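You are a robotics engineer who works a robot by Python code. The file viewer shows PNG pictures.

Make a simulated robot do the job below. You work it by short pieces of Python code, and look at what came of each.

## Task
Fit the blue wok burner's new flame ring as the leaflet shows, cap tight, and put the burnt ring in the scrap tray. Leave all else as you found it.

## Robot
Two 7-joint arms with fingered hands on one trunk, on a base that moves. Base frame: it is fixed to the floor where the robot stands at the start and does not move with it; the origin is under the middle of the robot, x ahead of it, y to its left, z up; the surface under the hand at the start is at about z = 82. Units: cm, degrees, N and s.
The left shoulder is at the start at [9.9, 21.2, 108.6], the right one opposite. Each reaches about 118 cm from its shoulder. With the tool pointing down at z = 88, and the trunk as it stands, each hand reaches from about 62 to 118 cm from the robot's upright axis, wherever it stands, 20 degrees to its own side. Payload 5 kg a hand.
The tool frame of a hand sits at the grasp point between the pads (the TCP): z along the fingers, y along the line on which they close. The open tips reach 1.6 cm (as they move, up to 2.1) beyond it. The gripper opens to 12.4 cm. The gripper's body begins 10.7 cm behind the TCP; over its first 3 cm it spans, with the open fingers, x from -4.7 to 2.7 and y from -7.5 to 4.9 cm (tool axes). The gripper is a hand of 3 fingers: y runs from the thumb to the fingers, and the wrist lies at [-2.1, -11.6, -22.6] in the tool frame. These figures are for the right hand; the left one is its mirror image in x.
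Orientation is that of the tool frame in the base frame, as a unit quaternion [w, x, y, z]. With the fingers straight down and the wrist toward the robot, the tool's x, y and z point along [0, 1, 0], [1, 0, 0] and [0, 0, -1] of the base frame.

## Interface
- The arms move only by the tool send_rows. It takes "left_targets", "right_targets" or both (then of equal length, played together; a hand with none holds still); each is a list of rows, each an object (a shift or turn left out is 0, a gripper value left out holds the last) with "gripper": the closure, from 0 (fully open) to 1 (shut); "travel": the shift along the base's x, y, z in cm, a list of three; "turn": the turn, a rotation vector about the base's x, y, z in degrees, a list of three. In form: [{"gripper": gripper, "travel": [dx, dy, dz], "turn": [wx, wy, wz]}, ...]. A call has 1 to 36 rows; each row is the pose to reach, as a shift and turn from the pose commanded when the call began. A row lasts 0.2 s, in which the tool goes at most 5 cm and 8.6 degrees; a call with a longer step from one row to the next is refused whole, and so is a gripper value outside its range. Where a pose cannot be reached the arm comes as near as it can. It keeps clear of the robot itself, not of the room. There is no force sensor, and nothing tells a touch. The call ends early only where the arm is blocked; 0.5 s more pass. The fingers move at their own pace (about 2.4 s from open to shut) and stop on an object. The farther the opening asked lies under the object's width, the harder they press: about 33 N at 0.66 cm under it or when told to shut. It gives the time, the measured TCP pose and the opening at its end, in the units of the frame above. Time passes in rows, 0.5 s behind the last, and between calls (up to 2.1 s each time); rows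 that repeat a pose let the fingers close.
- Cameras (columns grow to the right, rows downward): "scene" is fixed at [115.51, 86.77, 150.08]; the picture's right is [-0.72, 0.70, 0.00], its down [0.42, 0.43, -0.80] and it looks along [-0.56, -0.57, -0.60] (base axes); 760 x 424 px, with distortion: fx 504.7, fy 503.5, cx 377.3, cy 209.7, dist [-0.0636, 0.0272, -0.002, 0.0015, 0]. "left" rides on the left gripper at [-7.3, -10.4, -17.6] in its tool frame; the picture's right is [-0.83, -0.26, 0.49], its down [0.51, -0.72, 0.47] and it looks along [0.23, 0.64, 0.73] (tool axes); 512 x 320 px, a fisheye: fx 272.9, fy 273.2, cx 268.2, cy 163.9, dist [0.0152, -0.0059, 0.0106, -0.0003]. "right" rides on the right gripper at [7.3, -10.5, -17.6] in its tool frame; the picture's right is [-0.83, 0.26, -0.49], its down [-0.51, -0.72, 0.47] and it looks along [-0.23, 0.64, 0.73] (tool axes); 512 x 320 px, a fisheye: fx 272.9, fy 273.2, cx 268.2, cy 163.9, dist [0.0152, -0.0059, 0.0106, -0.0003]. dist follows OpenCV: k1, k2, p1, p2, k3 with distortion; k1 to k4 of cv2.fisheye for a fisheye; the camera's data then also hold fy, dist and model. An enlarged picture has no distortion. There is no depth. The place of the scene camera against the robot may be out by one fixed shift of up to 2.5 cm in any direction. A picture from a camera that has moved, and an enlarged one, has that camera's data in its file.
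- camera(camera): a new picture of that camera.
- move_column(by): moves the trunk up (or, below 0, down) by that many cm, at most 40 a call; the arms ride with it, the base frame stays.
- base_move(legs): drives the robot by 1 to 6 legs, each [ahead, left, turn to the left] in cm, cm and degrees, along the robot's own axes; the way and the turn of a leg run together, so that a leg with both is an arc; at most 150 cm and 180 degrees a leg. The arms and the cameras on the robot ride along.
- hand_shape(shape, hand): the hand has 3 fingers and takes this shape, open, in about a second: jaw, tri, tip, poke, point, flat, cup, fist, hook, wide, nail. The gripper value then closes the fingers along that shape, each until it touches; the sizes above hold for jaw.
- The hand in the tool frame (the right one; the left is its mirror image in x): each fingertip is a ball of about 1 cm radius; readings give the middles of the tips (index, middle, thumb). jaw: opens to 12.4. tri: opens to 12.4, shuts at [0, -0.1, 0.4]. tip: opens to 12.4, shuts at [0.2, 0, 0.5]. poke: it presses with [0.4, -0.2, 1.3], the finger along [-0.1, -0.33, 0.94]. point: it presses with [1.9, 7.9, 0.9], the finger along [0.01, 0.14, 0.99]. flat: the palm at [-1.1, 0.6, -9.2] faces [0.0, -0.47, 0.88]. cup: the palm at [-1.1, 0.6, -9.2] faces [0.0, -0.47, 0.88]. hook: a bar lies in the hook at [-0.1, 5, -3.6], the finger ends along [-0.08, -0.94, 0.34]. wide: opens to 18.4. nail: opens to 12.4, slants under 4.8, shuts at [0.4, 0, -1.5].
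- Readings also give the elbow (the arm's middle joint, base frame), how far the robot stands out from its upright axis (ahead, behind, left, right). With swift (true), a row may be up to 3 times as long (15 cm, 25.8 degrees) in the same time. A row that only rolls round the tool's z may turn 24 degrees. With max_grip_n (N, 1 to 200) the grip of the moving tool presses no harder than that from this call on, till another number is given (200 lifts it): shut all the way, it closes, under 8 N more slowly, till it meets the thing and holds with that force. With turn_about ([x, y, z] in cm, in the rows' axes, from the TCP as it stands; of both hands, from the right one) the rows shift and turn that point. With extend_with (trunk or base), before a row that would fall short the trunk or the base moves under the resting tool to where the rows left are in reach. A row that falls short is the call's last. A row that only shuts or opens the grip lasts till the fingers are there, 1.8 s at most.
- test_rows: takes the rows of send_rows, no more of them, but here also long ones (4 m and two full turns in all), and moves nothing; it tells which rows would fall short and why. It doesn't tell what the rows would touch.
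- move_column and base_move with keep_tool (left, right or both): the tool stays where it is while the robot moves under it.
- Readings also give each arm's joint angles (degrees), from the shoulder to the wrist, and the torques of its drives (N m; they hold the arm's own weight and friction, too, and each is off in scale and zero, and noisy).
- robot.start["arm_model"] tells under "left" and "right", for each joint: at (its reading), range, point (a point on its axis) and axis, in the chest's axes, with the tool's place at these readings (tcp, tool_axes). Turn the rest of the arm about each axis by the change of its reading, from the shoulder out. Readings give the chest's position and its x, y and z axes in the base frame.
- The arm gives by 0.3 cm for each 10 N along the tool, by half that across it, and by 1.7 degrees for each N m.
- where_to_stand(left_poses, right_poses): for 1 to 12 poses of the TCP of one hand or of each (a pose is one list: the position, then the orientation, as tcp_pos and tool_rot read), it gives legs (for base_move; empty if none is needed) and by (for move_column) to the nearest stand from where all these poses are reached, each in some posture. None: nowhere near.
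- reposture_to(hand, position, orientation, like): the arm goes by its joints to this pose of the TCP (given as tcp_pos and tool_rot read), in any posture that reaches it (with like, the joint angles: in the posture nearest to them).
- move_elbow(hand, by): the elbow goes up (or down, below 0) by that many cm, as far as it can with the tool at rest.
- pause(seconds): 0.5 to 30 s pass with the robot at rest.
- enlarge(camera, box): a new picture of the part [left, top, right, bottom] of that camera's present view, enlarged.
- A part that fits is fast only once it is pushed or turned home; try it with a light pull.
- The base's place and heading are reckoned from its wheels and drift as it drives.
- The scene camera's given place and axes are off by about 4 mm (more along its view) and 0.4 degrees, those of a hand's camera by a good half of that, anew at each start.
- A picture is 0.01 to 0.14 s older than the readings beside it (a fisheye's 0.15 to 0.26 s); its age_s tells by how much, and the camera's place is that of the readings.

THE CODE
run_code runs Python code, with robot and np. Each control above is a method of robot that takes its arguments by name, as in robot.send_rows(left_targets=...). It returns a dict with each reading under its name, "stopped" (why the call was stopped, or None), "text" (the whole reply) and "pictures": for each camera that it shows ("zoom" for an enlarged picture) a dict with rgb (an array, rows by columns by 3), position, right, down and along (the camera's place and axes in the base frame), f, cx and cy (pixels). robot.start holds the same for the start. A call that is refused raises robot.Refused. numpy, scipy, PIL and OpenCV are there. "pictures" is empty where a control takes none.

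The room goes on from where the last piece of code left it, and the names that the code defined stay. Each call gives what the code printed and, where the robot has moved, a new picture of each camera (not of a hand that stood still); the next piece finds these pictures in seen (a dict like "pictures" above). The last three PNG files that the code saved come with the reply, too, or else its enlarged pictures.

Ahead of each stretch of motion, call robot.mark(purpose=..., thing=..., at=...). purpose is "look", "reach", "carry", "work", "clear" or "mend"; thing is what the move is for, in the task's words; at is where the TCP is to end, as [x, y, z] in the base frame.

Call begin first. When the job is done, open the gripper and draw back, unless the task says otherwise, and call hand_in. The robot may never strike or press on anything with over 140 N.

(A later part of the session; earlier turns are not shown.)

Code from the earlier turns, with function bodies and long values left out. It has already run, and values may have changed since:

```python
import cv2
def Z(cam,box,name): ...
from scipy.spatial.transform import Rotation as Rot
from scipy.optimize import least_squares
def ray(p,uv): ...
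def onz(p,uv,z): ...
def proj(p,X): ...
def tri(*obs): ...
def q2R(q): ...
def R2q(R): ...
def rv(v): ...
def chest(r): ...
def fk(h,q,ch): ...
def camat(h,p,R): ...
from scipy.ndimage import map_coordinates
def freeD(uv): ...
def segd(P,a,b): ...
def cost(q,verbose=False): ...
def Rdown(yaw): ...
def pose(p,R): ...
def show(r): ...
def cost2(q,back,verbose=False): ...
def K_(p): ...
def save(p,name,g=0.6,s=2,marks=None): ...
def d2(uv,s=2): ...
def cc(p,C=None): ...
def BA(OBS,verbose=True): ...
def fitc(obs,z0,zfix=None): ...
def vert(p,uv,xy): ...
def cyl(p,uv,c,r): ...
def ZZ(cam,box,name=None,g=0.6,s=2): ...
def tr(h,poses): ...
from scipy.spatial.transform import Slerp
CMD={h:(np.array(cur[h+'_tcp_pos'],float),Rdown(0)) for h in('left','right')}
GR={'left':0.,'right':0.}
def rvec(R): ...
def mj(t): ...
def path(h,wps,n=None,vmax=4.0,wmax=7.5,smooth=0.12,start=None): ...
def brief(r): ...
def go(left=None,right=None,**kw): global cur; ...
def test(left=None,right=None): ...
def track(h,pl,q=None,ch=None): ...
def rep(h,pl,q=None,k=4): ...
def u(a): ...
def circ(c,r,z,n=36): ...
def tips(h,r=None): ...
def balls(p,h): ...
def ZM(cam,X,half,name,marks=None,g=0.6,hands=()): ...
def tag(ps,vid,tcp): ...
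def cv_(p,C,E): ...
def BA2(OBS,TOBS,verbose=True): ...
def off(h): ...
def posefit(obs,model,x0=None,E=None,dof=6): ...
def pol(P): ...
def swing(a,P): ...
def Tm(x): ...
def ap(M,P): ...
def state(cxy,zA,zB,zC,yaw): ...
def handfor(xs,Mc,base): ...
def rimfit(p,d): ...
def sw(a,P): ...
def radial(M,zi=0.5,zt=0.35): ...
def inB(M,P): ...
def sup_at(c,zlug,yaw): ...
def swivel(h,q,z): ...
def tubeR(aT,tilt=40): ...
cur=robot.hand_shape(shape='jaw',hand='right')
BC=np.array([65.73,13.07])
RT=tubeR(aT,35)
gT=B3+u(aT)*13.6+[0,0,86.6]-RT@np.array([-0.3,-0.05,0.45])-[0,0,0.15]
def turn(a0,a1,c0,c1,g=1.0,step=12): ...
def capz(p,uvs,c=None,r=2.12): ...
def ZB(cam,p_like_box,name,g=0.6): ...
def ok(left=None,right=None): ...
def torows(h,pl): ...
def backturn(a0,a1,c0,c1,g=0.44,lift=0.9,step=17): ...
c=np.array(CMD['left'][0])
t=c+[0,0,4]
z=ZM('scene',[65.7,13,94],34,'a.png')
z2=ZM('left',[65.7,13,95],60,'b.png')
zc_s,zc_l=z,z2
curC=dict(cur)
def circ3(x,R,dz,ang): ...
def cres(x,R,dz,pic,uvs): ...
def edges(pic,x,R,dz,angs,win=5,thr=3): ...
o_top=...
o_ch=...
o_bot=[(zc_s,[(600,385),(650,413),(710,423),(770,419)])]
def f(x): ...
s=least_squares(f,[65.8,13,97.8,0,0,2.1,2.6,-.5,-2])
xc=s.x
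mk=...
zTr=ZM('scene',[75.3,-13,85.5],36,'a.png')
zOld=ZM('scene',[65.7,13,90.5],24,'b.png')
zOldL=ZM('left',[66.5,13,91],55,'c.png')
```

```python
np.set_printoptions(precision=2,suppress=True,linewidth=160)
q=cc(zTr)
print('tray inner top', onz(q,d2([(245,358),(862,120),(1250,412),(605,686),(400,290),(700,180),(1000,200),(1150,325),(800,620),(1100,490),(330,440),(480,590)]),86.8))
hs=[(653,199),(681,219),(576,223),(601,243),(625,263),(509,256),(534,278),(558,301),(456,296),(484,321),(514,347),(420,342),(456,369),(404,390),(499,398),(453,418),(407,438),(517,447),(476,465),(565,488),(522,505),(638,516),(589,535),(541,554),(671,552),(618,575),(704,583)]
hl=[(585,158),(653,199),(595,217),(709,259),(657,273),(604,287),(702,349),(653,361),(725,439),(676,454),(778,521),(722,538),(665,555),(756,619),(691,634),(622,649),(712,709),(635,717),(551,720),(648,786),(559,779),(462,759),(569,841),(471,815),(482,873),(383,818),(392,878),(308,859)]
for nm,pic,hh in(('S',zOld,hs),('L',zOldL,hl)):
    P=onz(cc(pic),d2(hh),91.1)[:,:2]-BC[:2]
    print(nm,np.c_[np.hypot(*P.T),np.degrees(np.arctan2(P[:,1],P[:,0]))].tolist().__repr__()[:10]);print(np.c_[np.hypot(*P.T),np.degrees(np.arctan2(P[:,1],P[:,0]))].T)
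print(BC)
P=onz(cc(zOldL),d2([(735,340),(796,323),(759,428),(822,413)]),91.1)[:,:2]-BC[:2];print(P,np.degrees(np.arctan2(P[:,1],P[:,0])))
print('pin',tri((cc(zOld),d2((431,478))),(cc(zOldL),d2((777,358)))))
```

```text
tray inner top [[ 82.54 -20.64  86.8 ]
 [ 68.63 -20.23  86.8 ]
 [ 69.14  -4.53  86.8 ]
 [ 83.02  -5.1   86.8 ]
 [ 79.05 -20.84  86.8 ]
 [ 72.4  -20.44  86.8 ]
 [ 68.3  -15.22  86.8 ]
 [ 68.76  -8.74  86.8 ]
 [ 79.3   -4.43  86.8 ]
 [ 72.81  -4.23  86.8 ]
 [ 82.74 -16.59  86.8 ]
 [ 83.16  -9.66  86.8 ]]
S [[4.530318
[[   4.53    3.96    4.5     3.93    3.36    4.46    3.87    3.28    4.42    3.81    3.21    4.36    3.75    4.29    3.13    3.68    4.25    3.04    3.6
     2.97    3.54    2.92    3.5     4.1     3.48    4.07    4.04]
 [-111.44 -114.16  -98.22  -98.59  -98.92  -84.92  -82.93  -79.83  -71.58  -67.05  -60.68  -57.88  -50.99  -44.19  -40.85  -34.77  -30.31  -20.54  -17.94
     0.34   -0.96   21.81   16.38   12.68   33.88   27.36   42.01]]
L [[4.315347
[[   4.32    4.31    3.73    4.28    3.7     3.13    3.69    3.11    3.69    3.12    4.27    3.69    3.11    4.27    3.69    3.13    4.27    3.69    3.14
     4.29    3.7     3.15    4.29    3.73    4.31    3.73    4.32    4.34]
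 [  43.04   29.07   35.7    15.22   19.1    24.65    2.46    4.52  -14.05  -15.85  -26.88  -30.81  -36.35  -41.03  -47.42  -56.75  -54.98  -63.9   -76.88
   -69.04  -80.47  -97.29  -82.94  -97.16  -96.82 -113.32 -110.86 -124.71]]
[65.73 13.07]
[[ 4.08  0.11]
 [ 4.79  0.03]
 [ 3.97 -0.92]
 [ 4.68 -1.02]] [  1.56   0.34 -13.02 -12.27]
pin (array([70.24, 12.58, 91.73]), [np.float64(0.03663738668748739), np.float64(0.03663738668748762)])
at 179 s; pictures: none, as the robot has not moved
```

```python
BC2=np.array(BC[:2],float)
pLpark=np.array([60,46,120.])
plL=path('left',[([65,17,108],Rdown(95)),([62.5,29,118],Rdown(95)),(pLpark,Rdown(95))],vmax=4.2)
Rg=Rdown(-50);gO=np.r_[BC2,90.75]+0.17*Rg[:,0]
hT=gT-RT[:,2]*3+[0,0,5]
p0=CMD['right'][0]
plR=[(p0,RT,0.62)]*1
GRs=GR['right'];GR['right']=0.62
plR+=[(p0,RT,0.62)]*2+path('right',[(hT,RT,0.5),(np.array([58.5,7,98.5]),Slerp([0,1],Rot.from_matrix([RT,Rg]))(0.5).as_matrix(),0.25),(gO+[0,0,7.5],Rg,0.12),(gO+[0,0,3],Rg,0.12),(gO,Rg,0.12)],vmax=2.2,wmax=5)
GR['right']=GRs
print(len(plL),len(plR))
rep('left',plL,k=3);rep('right',plR,k=3)
ok(left=plL,right=plR)
for i in range(0,len(plR),2): print(i,plR[i][0],round(plR[i][2],2),plL[min(i,len(plL)-1)][0])
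```

```text
14 21
0 [ 123.   27. -117.  103.   89. -103.  168.] el [ 49.  40. 138.] wr [ 65.   2. 122.] e0.0 leaf 27.1
3 [ 130.   33. -115.  107.   92. -108.  164.] el [ 45.  44. 143.] wr [ 64.   6. 131.] e0.0 leaf 31.5
6 [ 137.   43. -115.  112.   92. -112.  156.] el [ 39.  51. 146.] wr [ 62.  14. 138.] e0.0 leaf 34.6
9 [ 146.   54. -120.  114.   88. -113.  146.] el [ 31.  58. 147.] wr [ 60.  25. 141.] e0.0 leaf 34.9
12 [ 151.   63. -125.  114.   82. -113.  136.] el [ 25.  62. 145.] wr [ 59.  34. 142.] e0.0 leaf 34.2
13 [ 152.   63. -125.  114.   82. -113.  135.] el [ 25.  63. 145.] wr [ 59.  34. 143.] e0.0 leaf 34.2
0 [  96.   22. -115.  126. -160.  104.   -5.] el [ 49. -36. 118.] wr [ 36.   4. 104.] e0.0 leaf 38.4
3 [  96.   22. -115.  127. -159.  105.   -5.] el [ 49. -36. 118.] wr [ 36.   4. 105.] e0.0 leaf 38.7
6 [  99.   24. -111.  132. -154.  108.   -7.] el [ 49. -37. 121.] wr [ 36.   4. 110.] e0.0 leaf 41.0
9 [ 104.   21. -104.  127. -138.  109.  -17.] el [ 51. -35. 124.] wr [ 41.   8. 117.] e0.0 leaf 36.9
12 [ 106.   14.  -99.  113. -125.  109.  -29.] el [ 52. -30. 127.] wr [ 49.  14. 120.] e0.0 leaf 29.0
15 [ 107.    7.  -99.   98. -120.  109.  -41.] el [ 53. -24. 127.] wr [ 56.  20. 120.] e0.0 leaf 21.6
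18 [ 104.    6. -102.   94. -122.  107.  -42.] el [ 53. -22. 124.] wr [ 57.  21. 115.] e0.0 leaf 18.5
20 [ 103.    6. -102.   93. -123.  106.  -41.] el [ 53. -22. 123.] wr [ 57.  21. 113.] e0.0 leaf 18.1
left 14 every row is in reach
right 21 right hand would fall short: row 14, 15, 16, 17, 18, 19, 20, 21 (row 14: the arm would meet the other arm; short by 1.6 cm and 3.0 degrees; another posture of the arm reaches the last pose; with extend_with the robot looks for a place from which the rows are in reach)
0 [55.18  4.46 86.99] 0.62 [65.67 13.51 98.97]
2 [55.18  4.46 86.99] 0.62 [ 65.2   15.93 104.88]
4 [54.83  4.18 88.96] 0.59 [ 64.3   20.37 110.75]
6 [54.27  3.72 92.95] 0.52 [ 63.1   26.18 115.52]
8 [55.52  4.68 95.9 ] 0.41 [ 61.94  32.86 118.37]
10 [58.12  6.73 97.87] 0.27 [ 60.83  40.35 119.34]
12 [61.15  9.23 98.41] 0.2 [ 60.09  45.37 119.93]
14 [64.29 11.86 98.2 ] 0.15 [ 60.  46. 120.]
16 [65.82 13.14 95.95] 0.12 [ 60.  46. 120.]
18 [65.86 13.18 92.15] 0.12 [ 60.  46. 120.]
20 [65.86 13.18 90.75] 0.12 [ 60.  46. 120.]
at 179 s; pictures: scene
```

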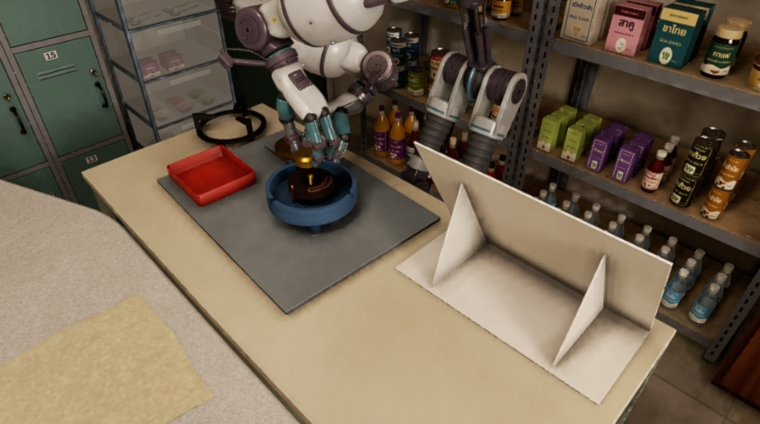

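```python
pLpark=np.array([64,49,120.])
plL=path('left',[([65.5,17,108],Rdown(95)),([64.8,29,118],Rdown(95)),(pLpark,Rdown(95))],vmax=4.2)
def ok2(left,right):
    n=max(len(left),len(right));L=left+[left[-1]]*(n-len(left));Rr=right+[right[-1]]*(n-len(right))
    t=robot.test_rows(left_targets=torows('left',L),right_targets=torows('right',Rr))['text'];print(t[:600]);return t.startswith('every')
rep('left',plL,k=4)
ok2(plL,plR)
```

```text
0 [ 122.   27. -117.  103.   89. -103.  168.] el [ 49.  40. 138.] wr [ 65.   2. 121.] e0.0 leaf 27.0
4 [ 132.   35. -115.  107.   92. -109.  161.] el [ 44.  46. 144.] wr [ 64.   8. 133.] e0.0 leaf 32.5
8 [ 141.   48. -116.  109.   89. -113.  148.] el [ 36.  55. 147.] wr [ 64.  21. 141.] e0.0 leaf 34.9
12 [ 146.   61. -120.  107.   79. -113.  132.] el [ 28.  61. 144.] wr [ 63.  35. 142.] e0.0 leaf 33.8
14 [ 146.   63. -121.  106.   78. -112.  129.] el [ 26.  62. 144.] wr [ 63.  37. 143.] e0.0 leaf 34.0
every row is in reach
left fingertips at the last pose, as now bent (base frame): [[64.6, 52.2, 119.5], [62.1, 51.5, 119.5], [64.4, 45.6, 119.7]]
right fingertips at the last pose, as now bent (base frame): [[67.7, 12.3, 90.4], [65.8, 10.5, 90.5], [64.3, 14.8, 90.6]]
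at 179 s; pictures: scene
```

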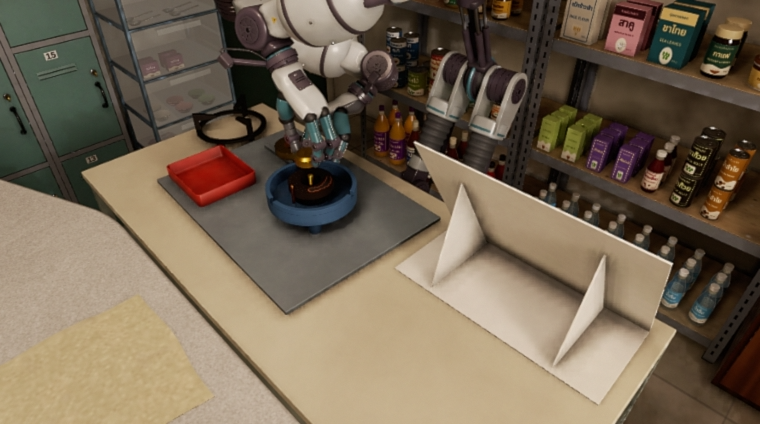

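```python
robot.mark(purpose='reach',thing='burnt ring',at=list(gO))
r=go(left=plL,right=plR)
zO_R=ZM('right',[65.7,13,91],62,'a.png',hands=('right',))
zO_S=ZM('scene',[65.7,13,91],30,'b.png',hands=('right',))
```

```text
t 183.7 stopped None
left [ 64.02  48.93 120.12] err [ 0.02 -0.07  0.12] rot err [-0.23 -0.01  0.04] open 3.93 
  q [152.4, 60.7, -128.9, 106.1, 80.5, -108.8, 129.4] elbow [25.9, 61.58, 146.13] 
  tips [[-0.86, 3.2, 0.5], [1.58, 2.88, 0.56], [0.1, -3.23, 0.33]] tq [30.19, -16.4, 20.96, -2.05, -1.46, -0.65, 0.42]
right [65.83 13.13 90.9 ] err [-0.03 -0.05  0.15] rot err [ 0.    0.   -0.12] open 10.78 
  q [111.5, 2.8, -112.1, 93.1, -113.0, 97.4, -36.7] elbow [53.39, -20.05, 130.01] 
  tips [[0.89, 6.39, 0.48], [-1.57, 6.39, 0.48], [0.0, -6.58, 0.24]] tq [63.61, 1.92, 12.46, 0.21, -0.57, 0.53, 0.12]
chest [3.43, -0.02, 131.22] [0.21, 0.38, -0.1]
at 184 s; pictures: scene, right, left, a.png, b.png
```

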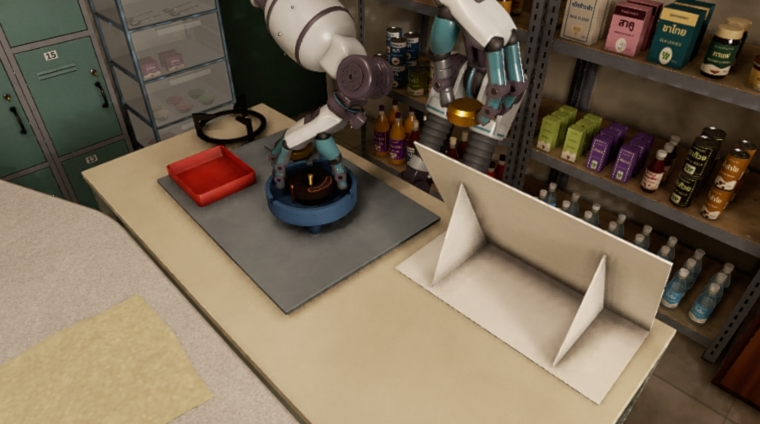

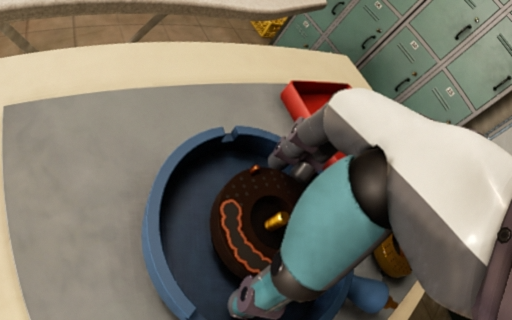

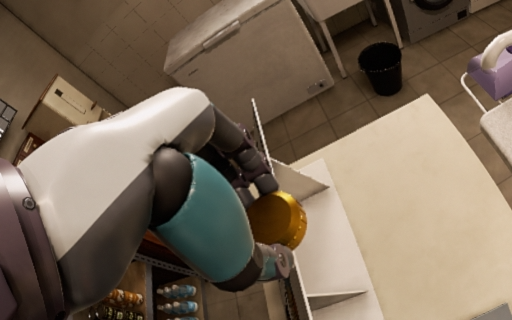

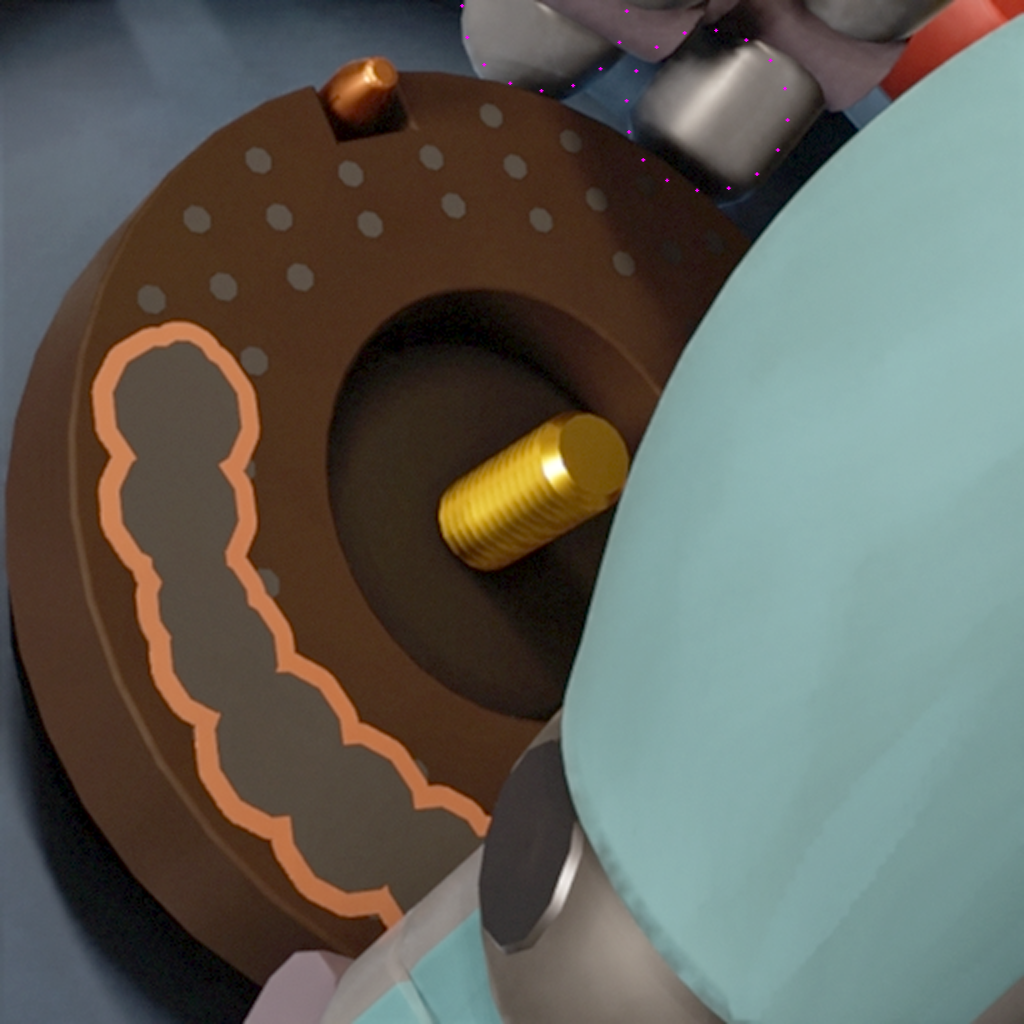

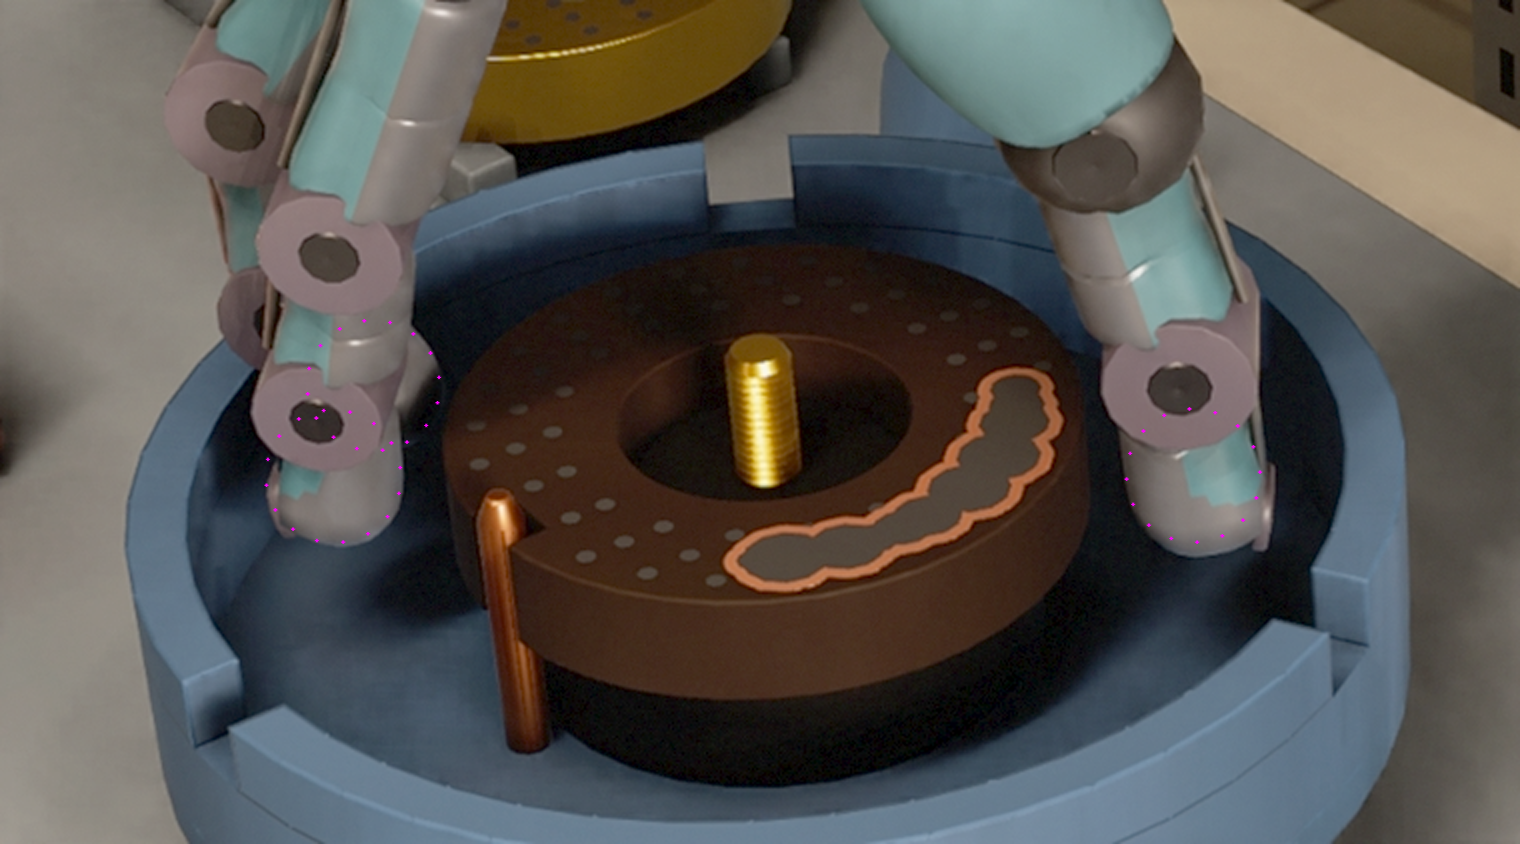

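```python
g1_=gO-[0,0,0.25]
robot.mark(purpose='reach',thing='burnt ring',at=list(g1_))
r=go(right=[(g1_,Rg,0.17),(g1_,Rg,1.0)])
curOg=dict(cur)
zO_R2=ZM('right',[65.7,13,91],62,'c.png')
if cur['right_opening']>8.3:
    up=g1_+[0,0,6]
    robot.mark(purpose='carry',thing='burnt ring',at=list(up))
    r=go(right=path('right',[(up,Rg)],vmax=1.3))
zO_R3=ZM('right',[65.7,13,94],75,'a.png')
zO_S3=ZM('scene',[65.7,13,93],34,'b.png')
```

```text
t 185.2 stopped None
left [ 64.03  48.93 120.1 ] err [ 0.03 -0.07  0.1 ] rot err [-0.23 -0.01  0.04] open 4.01 
  q [152.4, 60.7, -128.9, 106.1, 80.5, -108.8, 129.4] elbow [25.9, 61.58, 146.13] 
  tips [[-0.89, 3.36, 0.55], [1.58, 2.88, 0.56], [-0.03, -3.23, 0.28]] tq [29.84, -16.74, 19.86, -1.52, -1.48, -0.6, 0.17]
right [65.84 13.14 90.74] err [-0.02 -0.04  0.24] rot err [ 0.    0.   -0.12] open 9.42 
  q [111.4, 2.8, -112.2, 93.0, -113.2, 97.3, -36.8] elbow [53.2, -20.19, 129.99] 
  tips [[0.81, 5.4, 0.54], [-1.6, 5.38, 0.49], [-0.01, -5.73, 0.39]] tq [62.76, 0.61, 12.81, -0.53, -0.49, 0.66, 0.13]
chest [3.44, -0.02, 131.22] [0.21, 0.38, -0.1]
t 187.2 stopped None
left [ 64.05  48.95 120.09] err [ 0.05 -0.05  0.09] rot err [-0.23 -0.01  0.04] open 4.01 
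  q [152.4, 60.7, -128.9, 106.1, 80.5, -108.8, 129.4] elbow [25.9, 61.58, 146.13] 
  tips [[-0.89, 3.36, 0.55], [1.58, 2.88, 0.56], [-0.03, -3.23, 0.28]] tq [30.51, -16.47, 19.56, -2.57, -1.53, -0.68, 0.35]
right [65.85 13.22 96.64] err [-0.01  0.04  0.14] rot err [ 0.04 -0.11 -0.12] open 8.92 
  q [115.4, 3.9, -109.1, 95.2, -109.8, 100.1, -38.1] elbow [52.96, -21.12, 133.36] 
  tips [[0.85, 5.26, 0.48], [-1.6, 5.38, 0.49], [0.0, -5.5, 0.37]] tq [65.07, 0.77, 13.79, -1.82, -0.81, 0.72, 0.05]
chest [3.47, -0.01, 131.21] [0.21, 0.38, -0.1]
at 187 s; pictures: scene, right, c.png, a.png, b.png
```

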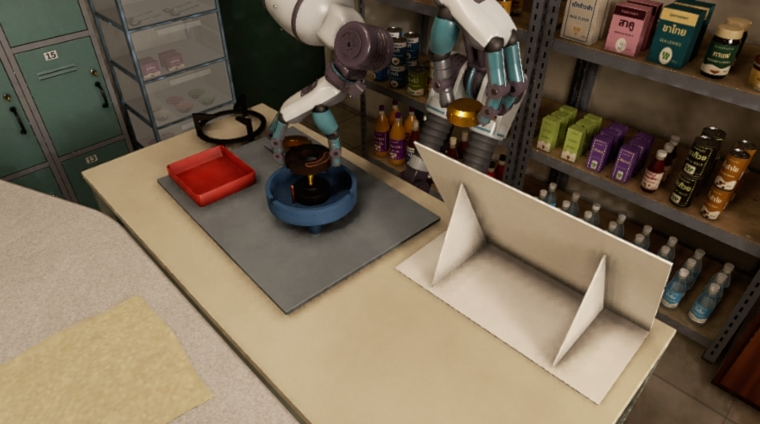

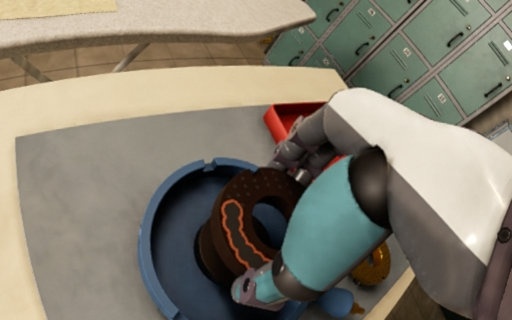

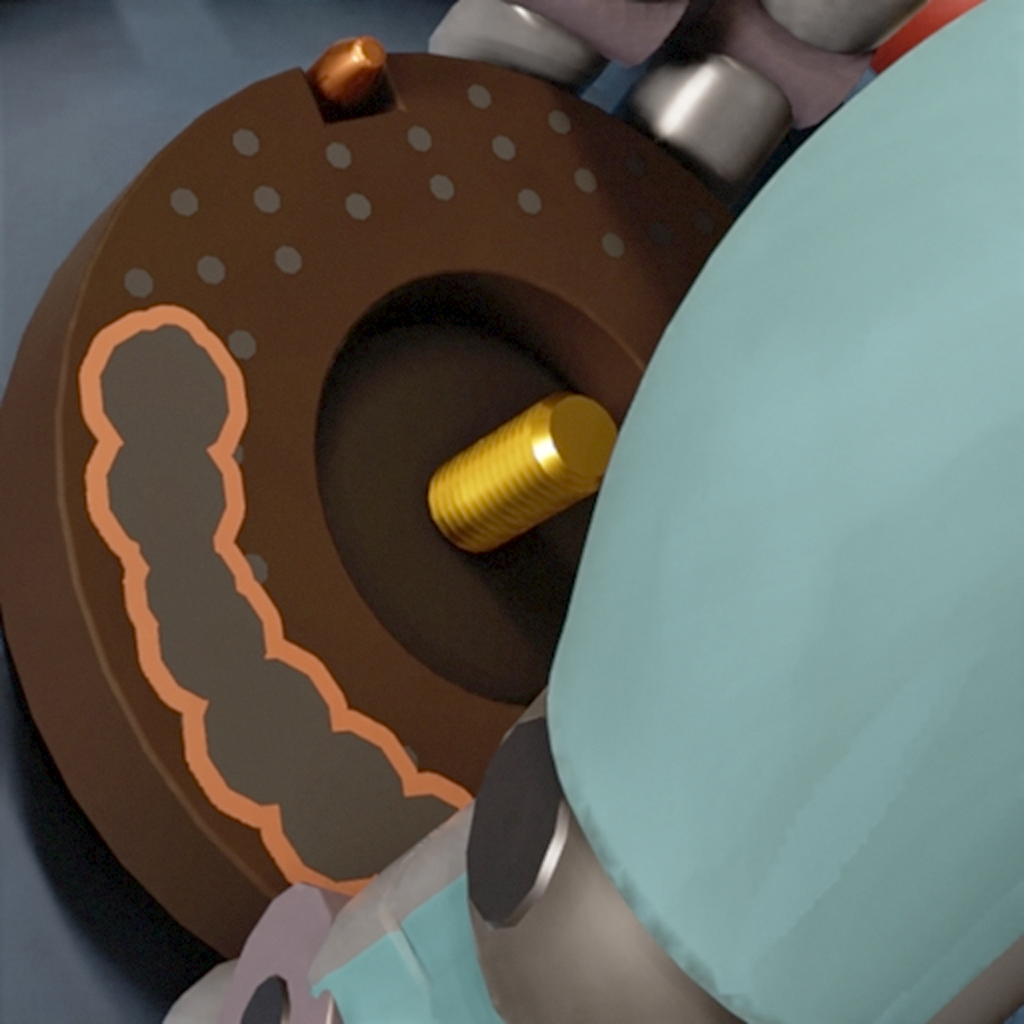

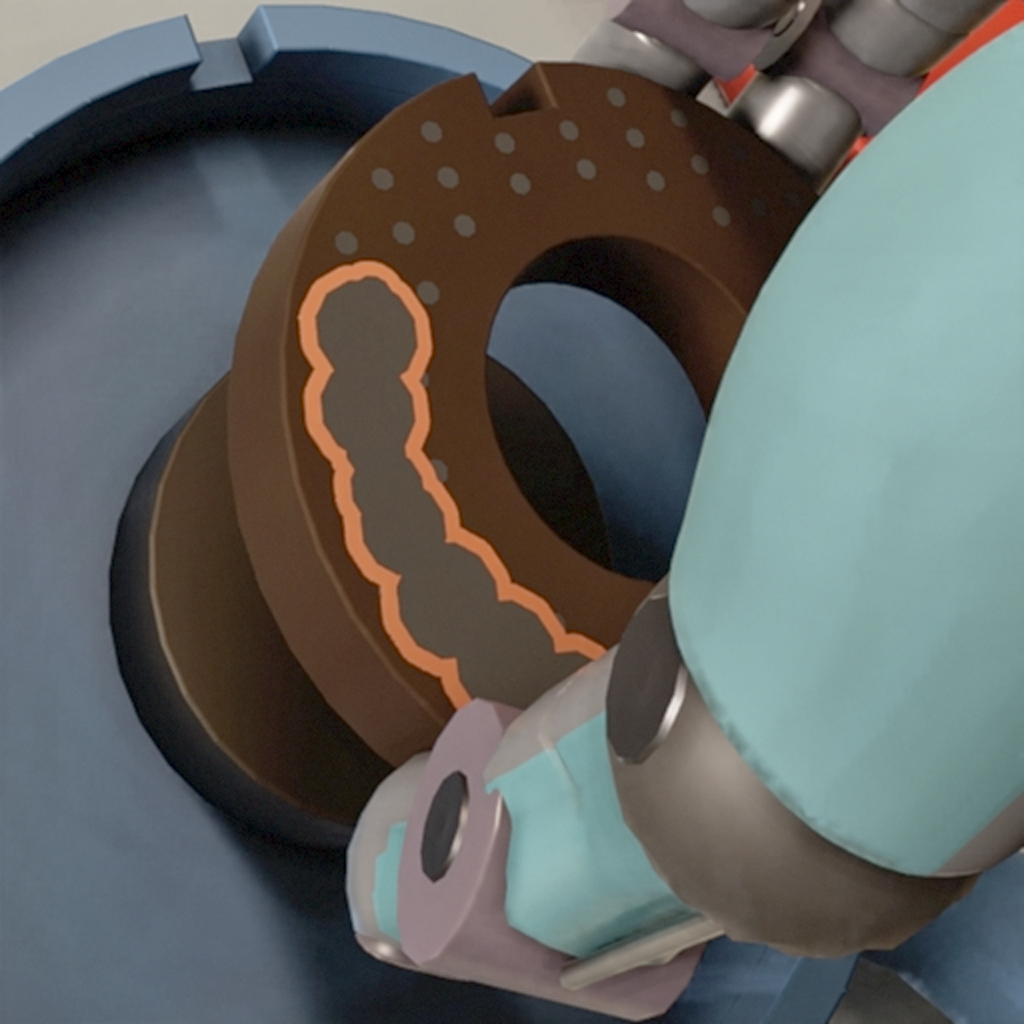

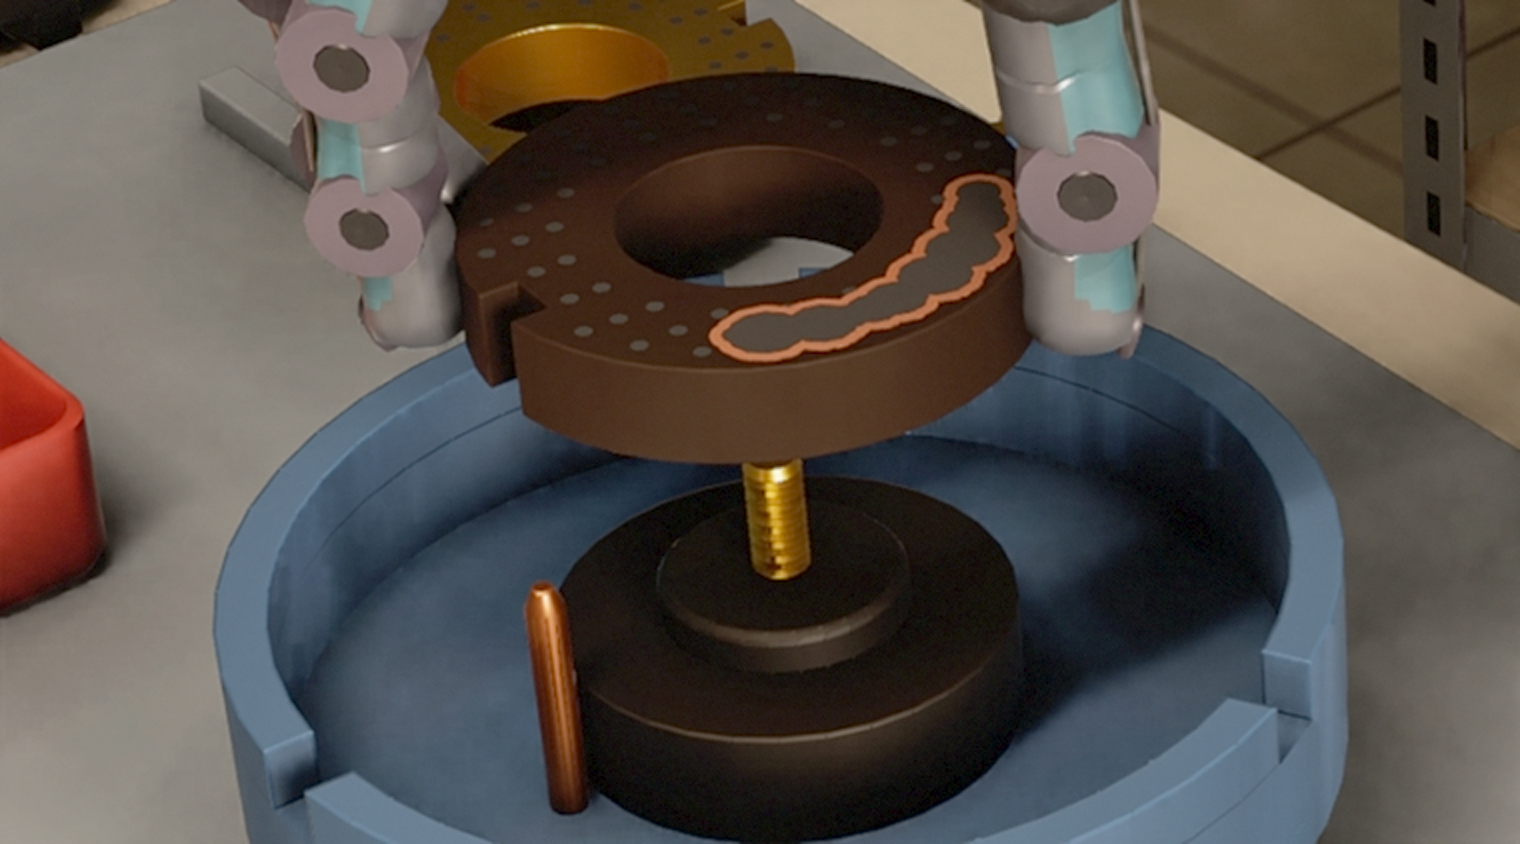

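```python
HOL=[]
for r_,N in((3.12,18),(3.70,22),(4.29,26)):
    for k in range(N):
        a=(k+.5)*360/N
        if r_>4 and min(a,360-a)<10: continue
        HOL.append([r_*np.cos(np.radians(a)),r_*np.sin(np.radians(a)),0])
HOL=np.array(HOL)
def ringT(x): 
    M=np.eye(4);M[:3,:3]=rv([x[3],x[4],0])@rv([0,0,x[5]]);M[:3,3]=x[:3];return M
def apM(M,P): return np.asarray(P)@M[:3,:3].T+M[:3,3]
def blobs(pic,x,minc=5):
    """find the flame holes as round blobs of hole size"""
    q=cc(pic);U=proj(q,apM(ringT(x),HOL));U2=proj(q,apM(ringT(x),HOL+[0.13,0,0]));U3=proj(q,apM(ringT(x),HOL+[0,0.13,0]))
    rad=np.median(np.sqrt(np.abs(np.cross(U2-U,U3-U))))
    im=(255*(pic['rgb']/255.)**0.6).astype(np.float32)
    bg=cv2.medianBlur(im.astype(np.uint8),int(rad*2.6)*2+1).astype(np.float32)
    D=np.linalg.norm(cv2.GaussianBlur(im-bg,(0,0),max(rad*.3,.7)),axis=2)
    S=cv2.GaussianBlur(D,(0,0),rad*.5);mx=(S==cv2.dilate(S,np.ones((int(rad*2)|1,)*2)))&(S>minc)
    out=[];w=int(rad*2.0)+1
    for y,x_ in zip(*np.nonzero(mx)):
        if y<w or x_<w or y>=D.shape[0]-w or x_>=D.shape[1]-w: continue
        P=D[y-w:y+w+1,x_-w:x_+w+1];m=(P>0.5*D[y,x_]).astype(np.uint8);n,lab=cv2.connectedComponents(m);m=lab==lab[w,w]
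        if lab[w,w]==0 or m[0].any() or m[-1].any() or m[:,0].any() or m[:,-1].any(): continue
        A=m.sum()/(np.pi*rad**2)
        if not .5<A<2.2: continue
        yy,xx=np.nonzero(m);wt=np.minimum(P[m],0.8*D[y,x_])-0.5*D[y,x_]
        out.append([x_-w+(xx*wt).sum()/wt.sum(),y-w+(yy*wt).sum()/wt.sum()])
    return np.array(out),rad
def ringfit(pics,x0,free=(0,1,2,3,4,5),name=None,gate=(2.0,1.2,0.7),minc=5):
    x=np.array(x0,float);B=[blobs(p,x,minc) for p in pics];free=list(free)
    for it,gt in enumerate(gate):
        pairs=[]
        for p,(b,rad) in zip(pics,B):
            U=proj(cc(p),apM(ringT(x),HOL));d=np.linalg.norm(b[:,None]-U[None],axis=2);j=d.argmin(1);k=d.min(1)<gt*rad
            pairs.append((cc(p),b[k],HOL[j[k]],rad))
        def f(y):
            xx=x.copy();xx[free]=y
            return np.concatenate([((np.atleast_2d(proj(q,apM(ringT(xx),H)))-b)*0.13/rad).ravel() for q,b,H,rad in pairs]+[(xx[2:5]-np.array(x0)[2:5])*[.002,.0005,.0005]])
        s=least_squares(f,x[free],loss='soft_l1',f_scale=0.02);x[free]=s.x
    print('ring',x,'n',[len(p[1]) for p in pairs],'rms %.3f'%np.sqrt((s.fun**2).mean()))
    if name:
        ang=np.arange(0,360,6.);c=lambda R,z:apM(ringT(x),np.c_[R*np.cos(np.radians(ang)),R*np.sin(np.radians(ang)),np.full(len(ang),z)])
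        for p,nm in zip(pics,name): save(cc(p),nm,0.6,2,[(apM(ringT(x),HOL),(0,255,0)),(c(4.8,0),(255,0,0)),(c(2.2,0),(255,0,0)),(c(4.8,-1.75),(0,0,255))])
    return x
x0=[65.73,13.07,91.1,0,0,-5.8]
xa=ringfit([zO_R],x0,name=['a.png'])
xa3=ringfit([zO_R],x0,free=(0,1,2,5))
xb_=ringfit([zOldL],x0);ringfit([zOldL],x0,free=(0,1,2,5))
xs_=ringfit([zOld],[65.6,12.95,91.1,0,0,-5.8],free=(0,1,5),name=['b.png'],minc=3)
xh=ringfit([zO_R3],[65.78,13.1,97.0,0,0,-5.8],name=['c.png'])
```

```text
ring [65.52 13.03 91.22 -0.16  0.23 -6.44] n [18] rms 0.007
ring [65.51 13.06 91.25  0.    0.   -6.36] n [18] rms 0.007
ring [65.77 12.99 91.34 -0.32 -0.73 -6.22] n [29] rms 0.010
ring [65.77 13.   91.35  0.    0.   -6.14] n [29] rms 0.012
ring [65.56 12.88 91.1   0.    0.   -6.34] n [41] rms 0.023
ring [65.67 12.88 97.05 -0.75  1.73 -7.21] n [19] rms 0.013
at 187 s; pictures: a.png, b.png, c.png
```

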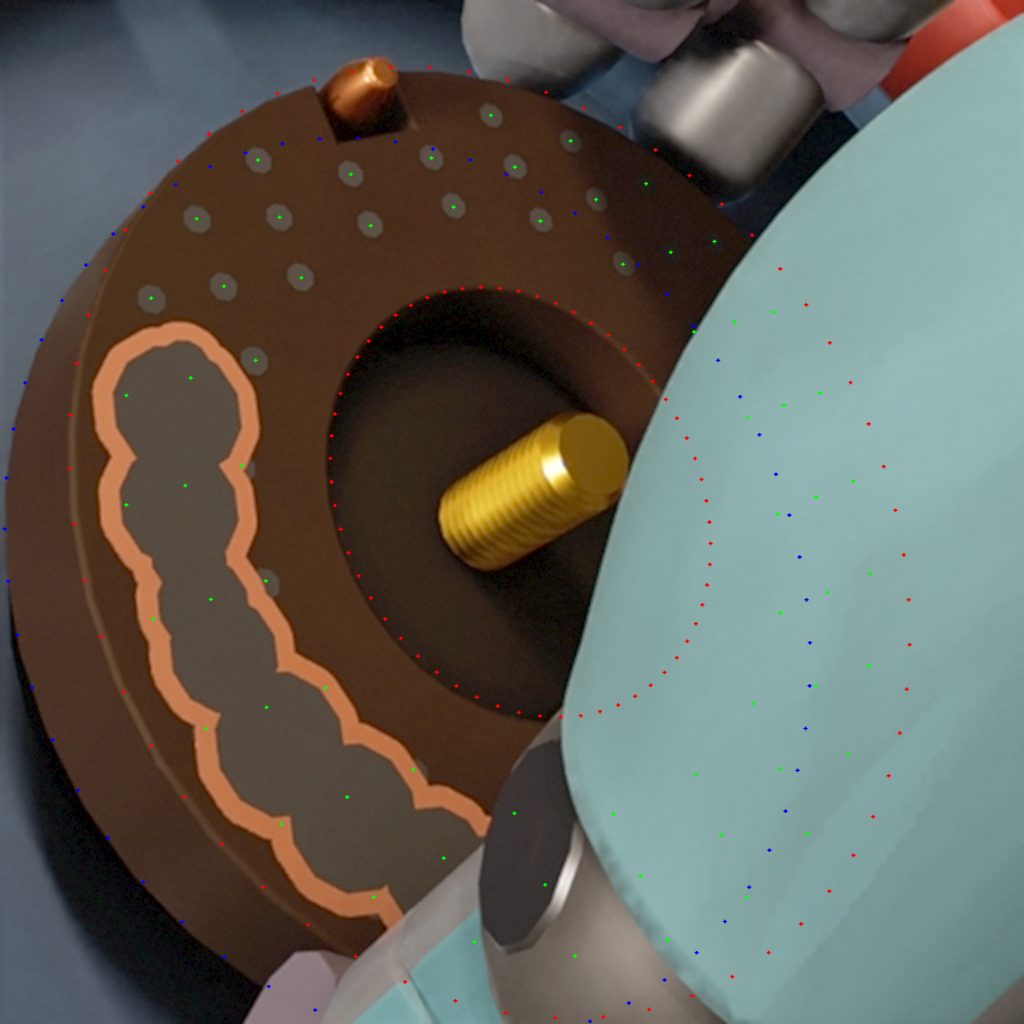

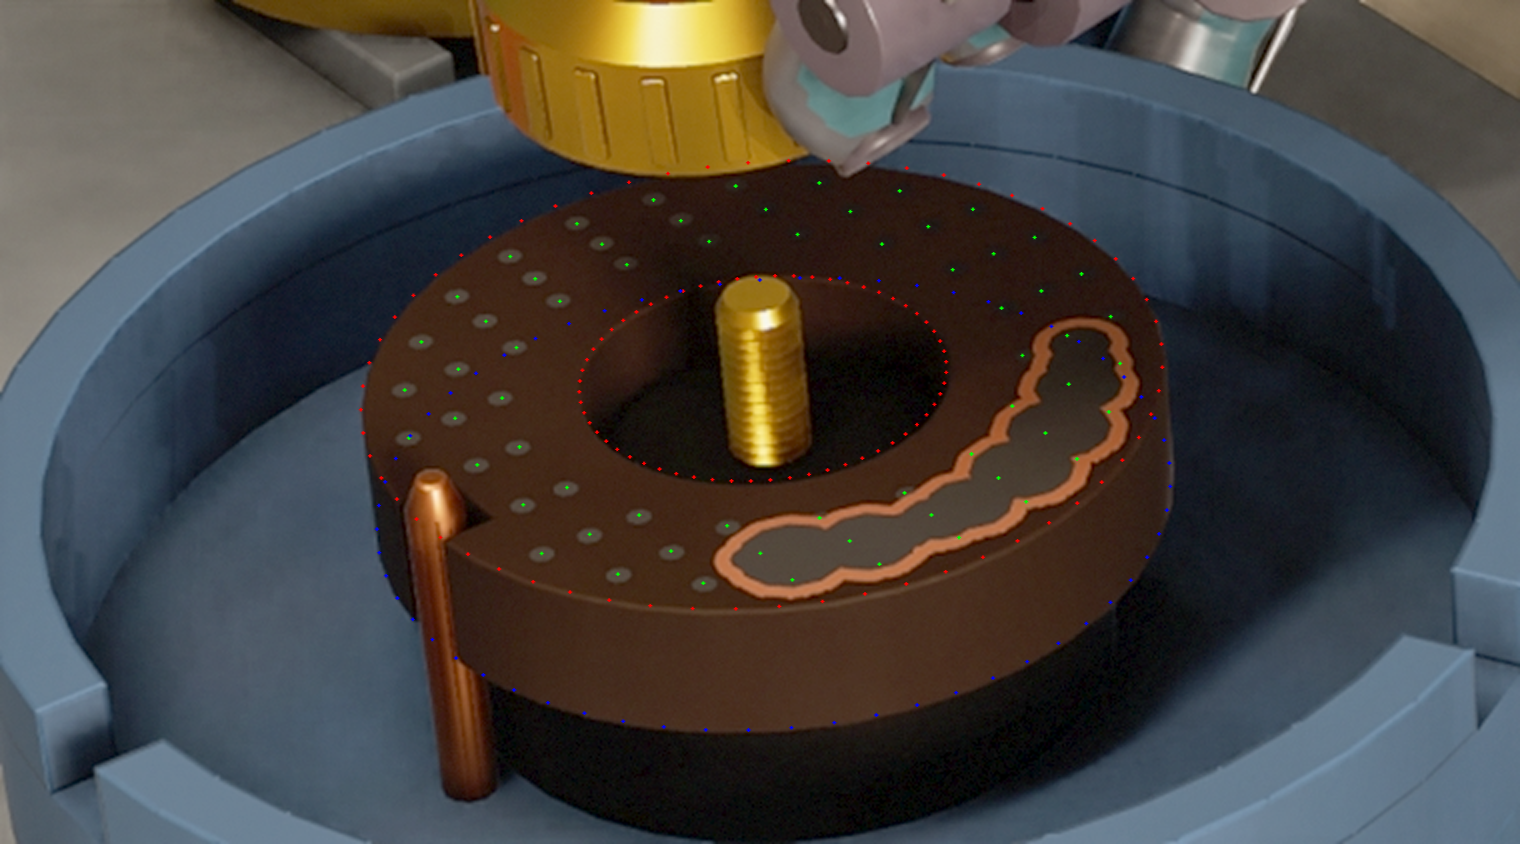

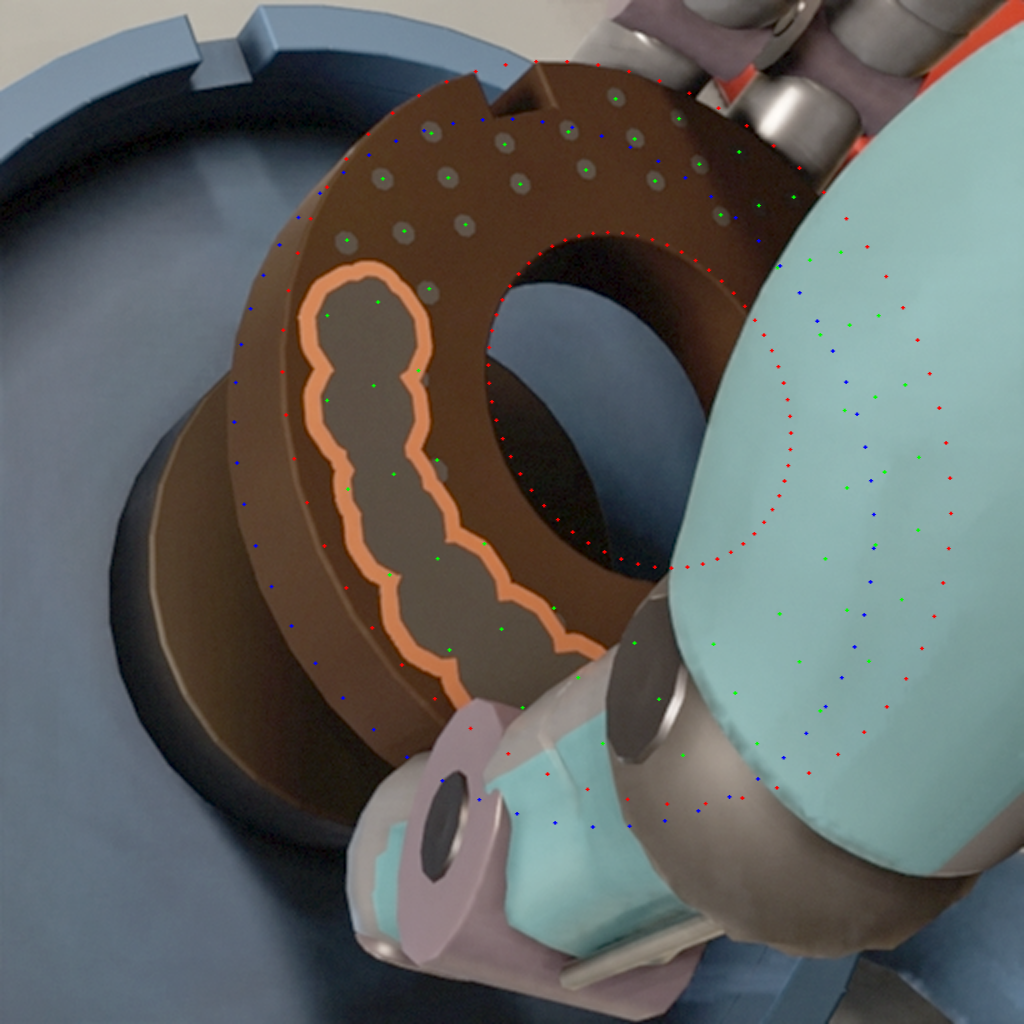

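```python
TC=np.array([75.75,-12.5]);Rt=Rdown(48)
pT_=np.r_[TC,84.8]
pl=path('right',[([69.5,3.5,97.0],Rdown(-18)),([75.0,-10.6,94.5],Rdown(36)),(np.r_[TC,90.5],Rt),(np.r_[TC,87.5],Rt)],vmax=3.2,wmax=7.0)
pl+= [(np.r_[TC,z_],Rt,1.0) for z_ in ()]
pl=path('right',[([69.5,3.5,97.0],Rdown(-18)),([75.0,-10.6,94.5],Rdown(36)),(np.r_[TC,91],Rt),(pT_,Rt)],vmax=2.4,wmax=7.0)
rep('right',pl,k=4)
if ok(right=pl):
    robot.mark(purpose='carry',thing='burnt ring',at=list(pT_))
    r=go(right=pl)
    z=ZM('scene',[75.7,-12.5,85.5],36,'a.png');z=ZM('right',[75.7,-12.5,85],95,'b.png')
```

```text
0 [ 116.    5. -110.   96. -111.   99.  -40.] el [ 53. -22. 134.] wr [ 57.  20. 119.] e0.0 leaf 21.1
4 [ 120.   18. -114.  107. -122.   83.  -60.] el [ 52. -33. 137.] wr [ 57.   8. 119.] e0.0 leaf 31.8
8 [ 122.   31. -119.  110. -130.   61.  -86.] el [ 48. -43. 137.] wr [ 60.  -5. 119.] e0.0 leaf 43.5
12 [ 126.   38. -127.  105. -121.   33. -122.] el [ 44. -49. 139.] wr [ 65. -16. 117.] e0.0 leaf 54.9
16 [ 121.   39. -131.   96.  -91.   18. -170.] el [ 44. -49. 136.] wr [ 70. -22. 111.] e0.1 leaf 60.7
19 [ 119.   38. -132.   94.  -93.   16. -169.] el [ 45. -48. 134.] wr [ 70. -23. 107.] e0.0 leaf 60.8
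right 20 every row is in reach
t 191.5 stopped None
left [ 63.99  48.91 120.13] err [-0.01 -0.09  0.13] rot err [-0.11 -0.    0.04] open 3.91 
  q [152.6, 60.7, -128.8, 106.1, 80.5, -108.9, 129.4] elbow [26.12, 61.79, 146.11] 
  tips [[-0.84, 3.26, 0.52], [1.58, 2.88, 0.56], [-0.03, -3.23, 0.28]] tq [29.8, -15.64, 19.59, -1.97, -1.4, -0.53, 0.41]
right [ 75.76 -12.56  85.13] err [ 0.01 -0.06  0.33] rot err [ 0.07 -0.15 -0.2 ] open 8.92 
  q [115.3, 40.2, -125.5, 93.9, -96.1, 20.3, -169.3] elbow [43.98, -49.59, 131.45] 
  tips [[0.85, 5.26, 0.48], [-1.6, 5.38, 0.49], [0.0, -5.5, 0.37]] tq [60.52, -0.18, 12.28, -0.15, 0.19, -0.75, 0.06]
chest [3.35, -0.06, 131.13] [0.21, 0.38, -0.1]
at 191 s; pictures: scene, right, a.png, b.png
```

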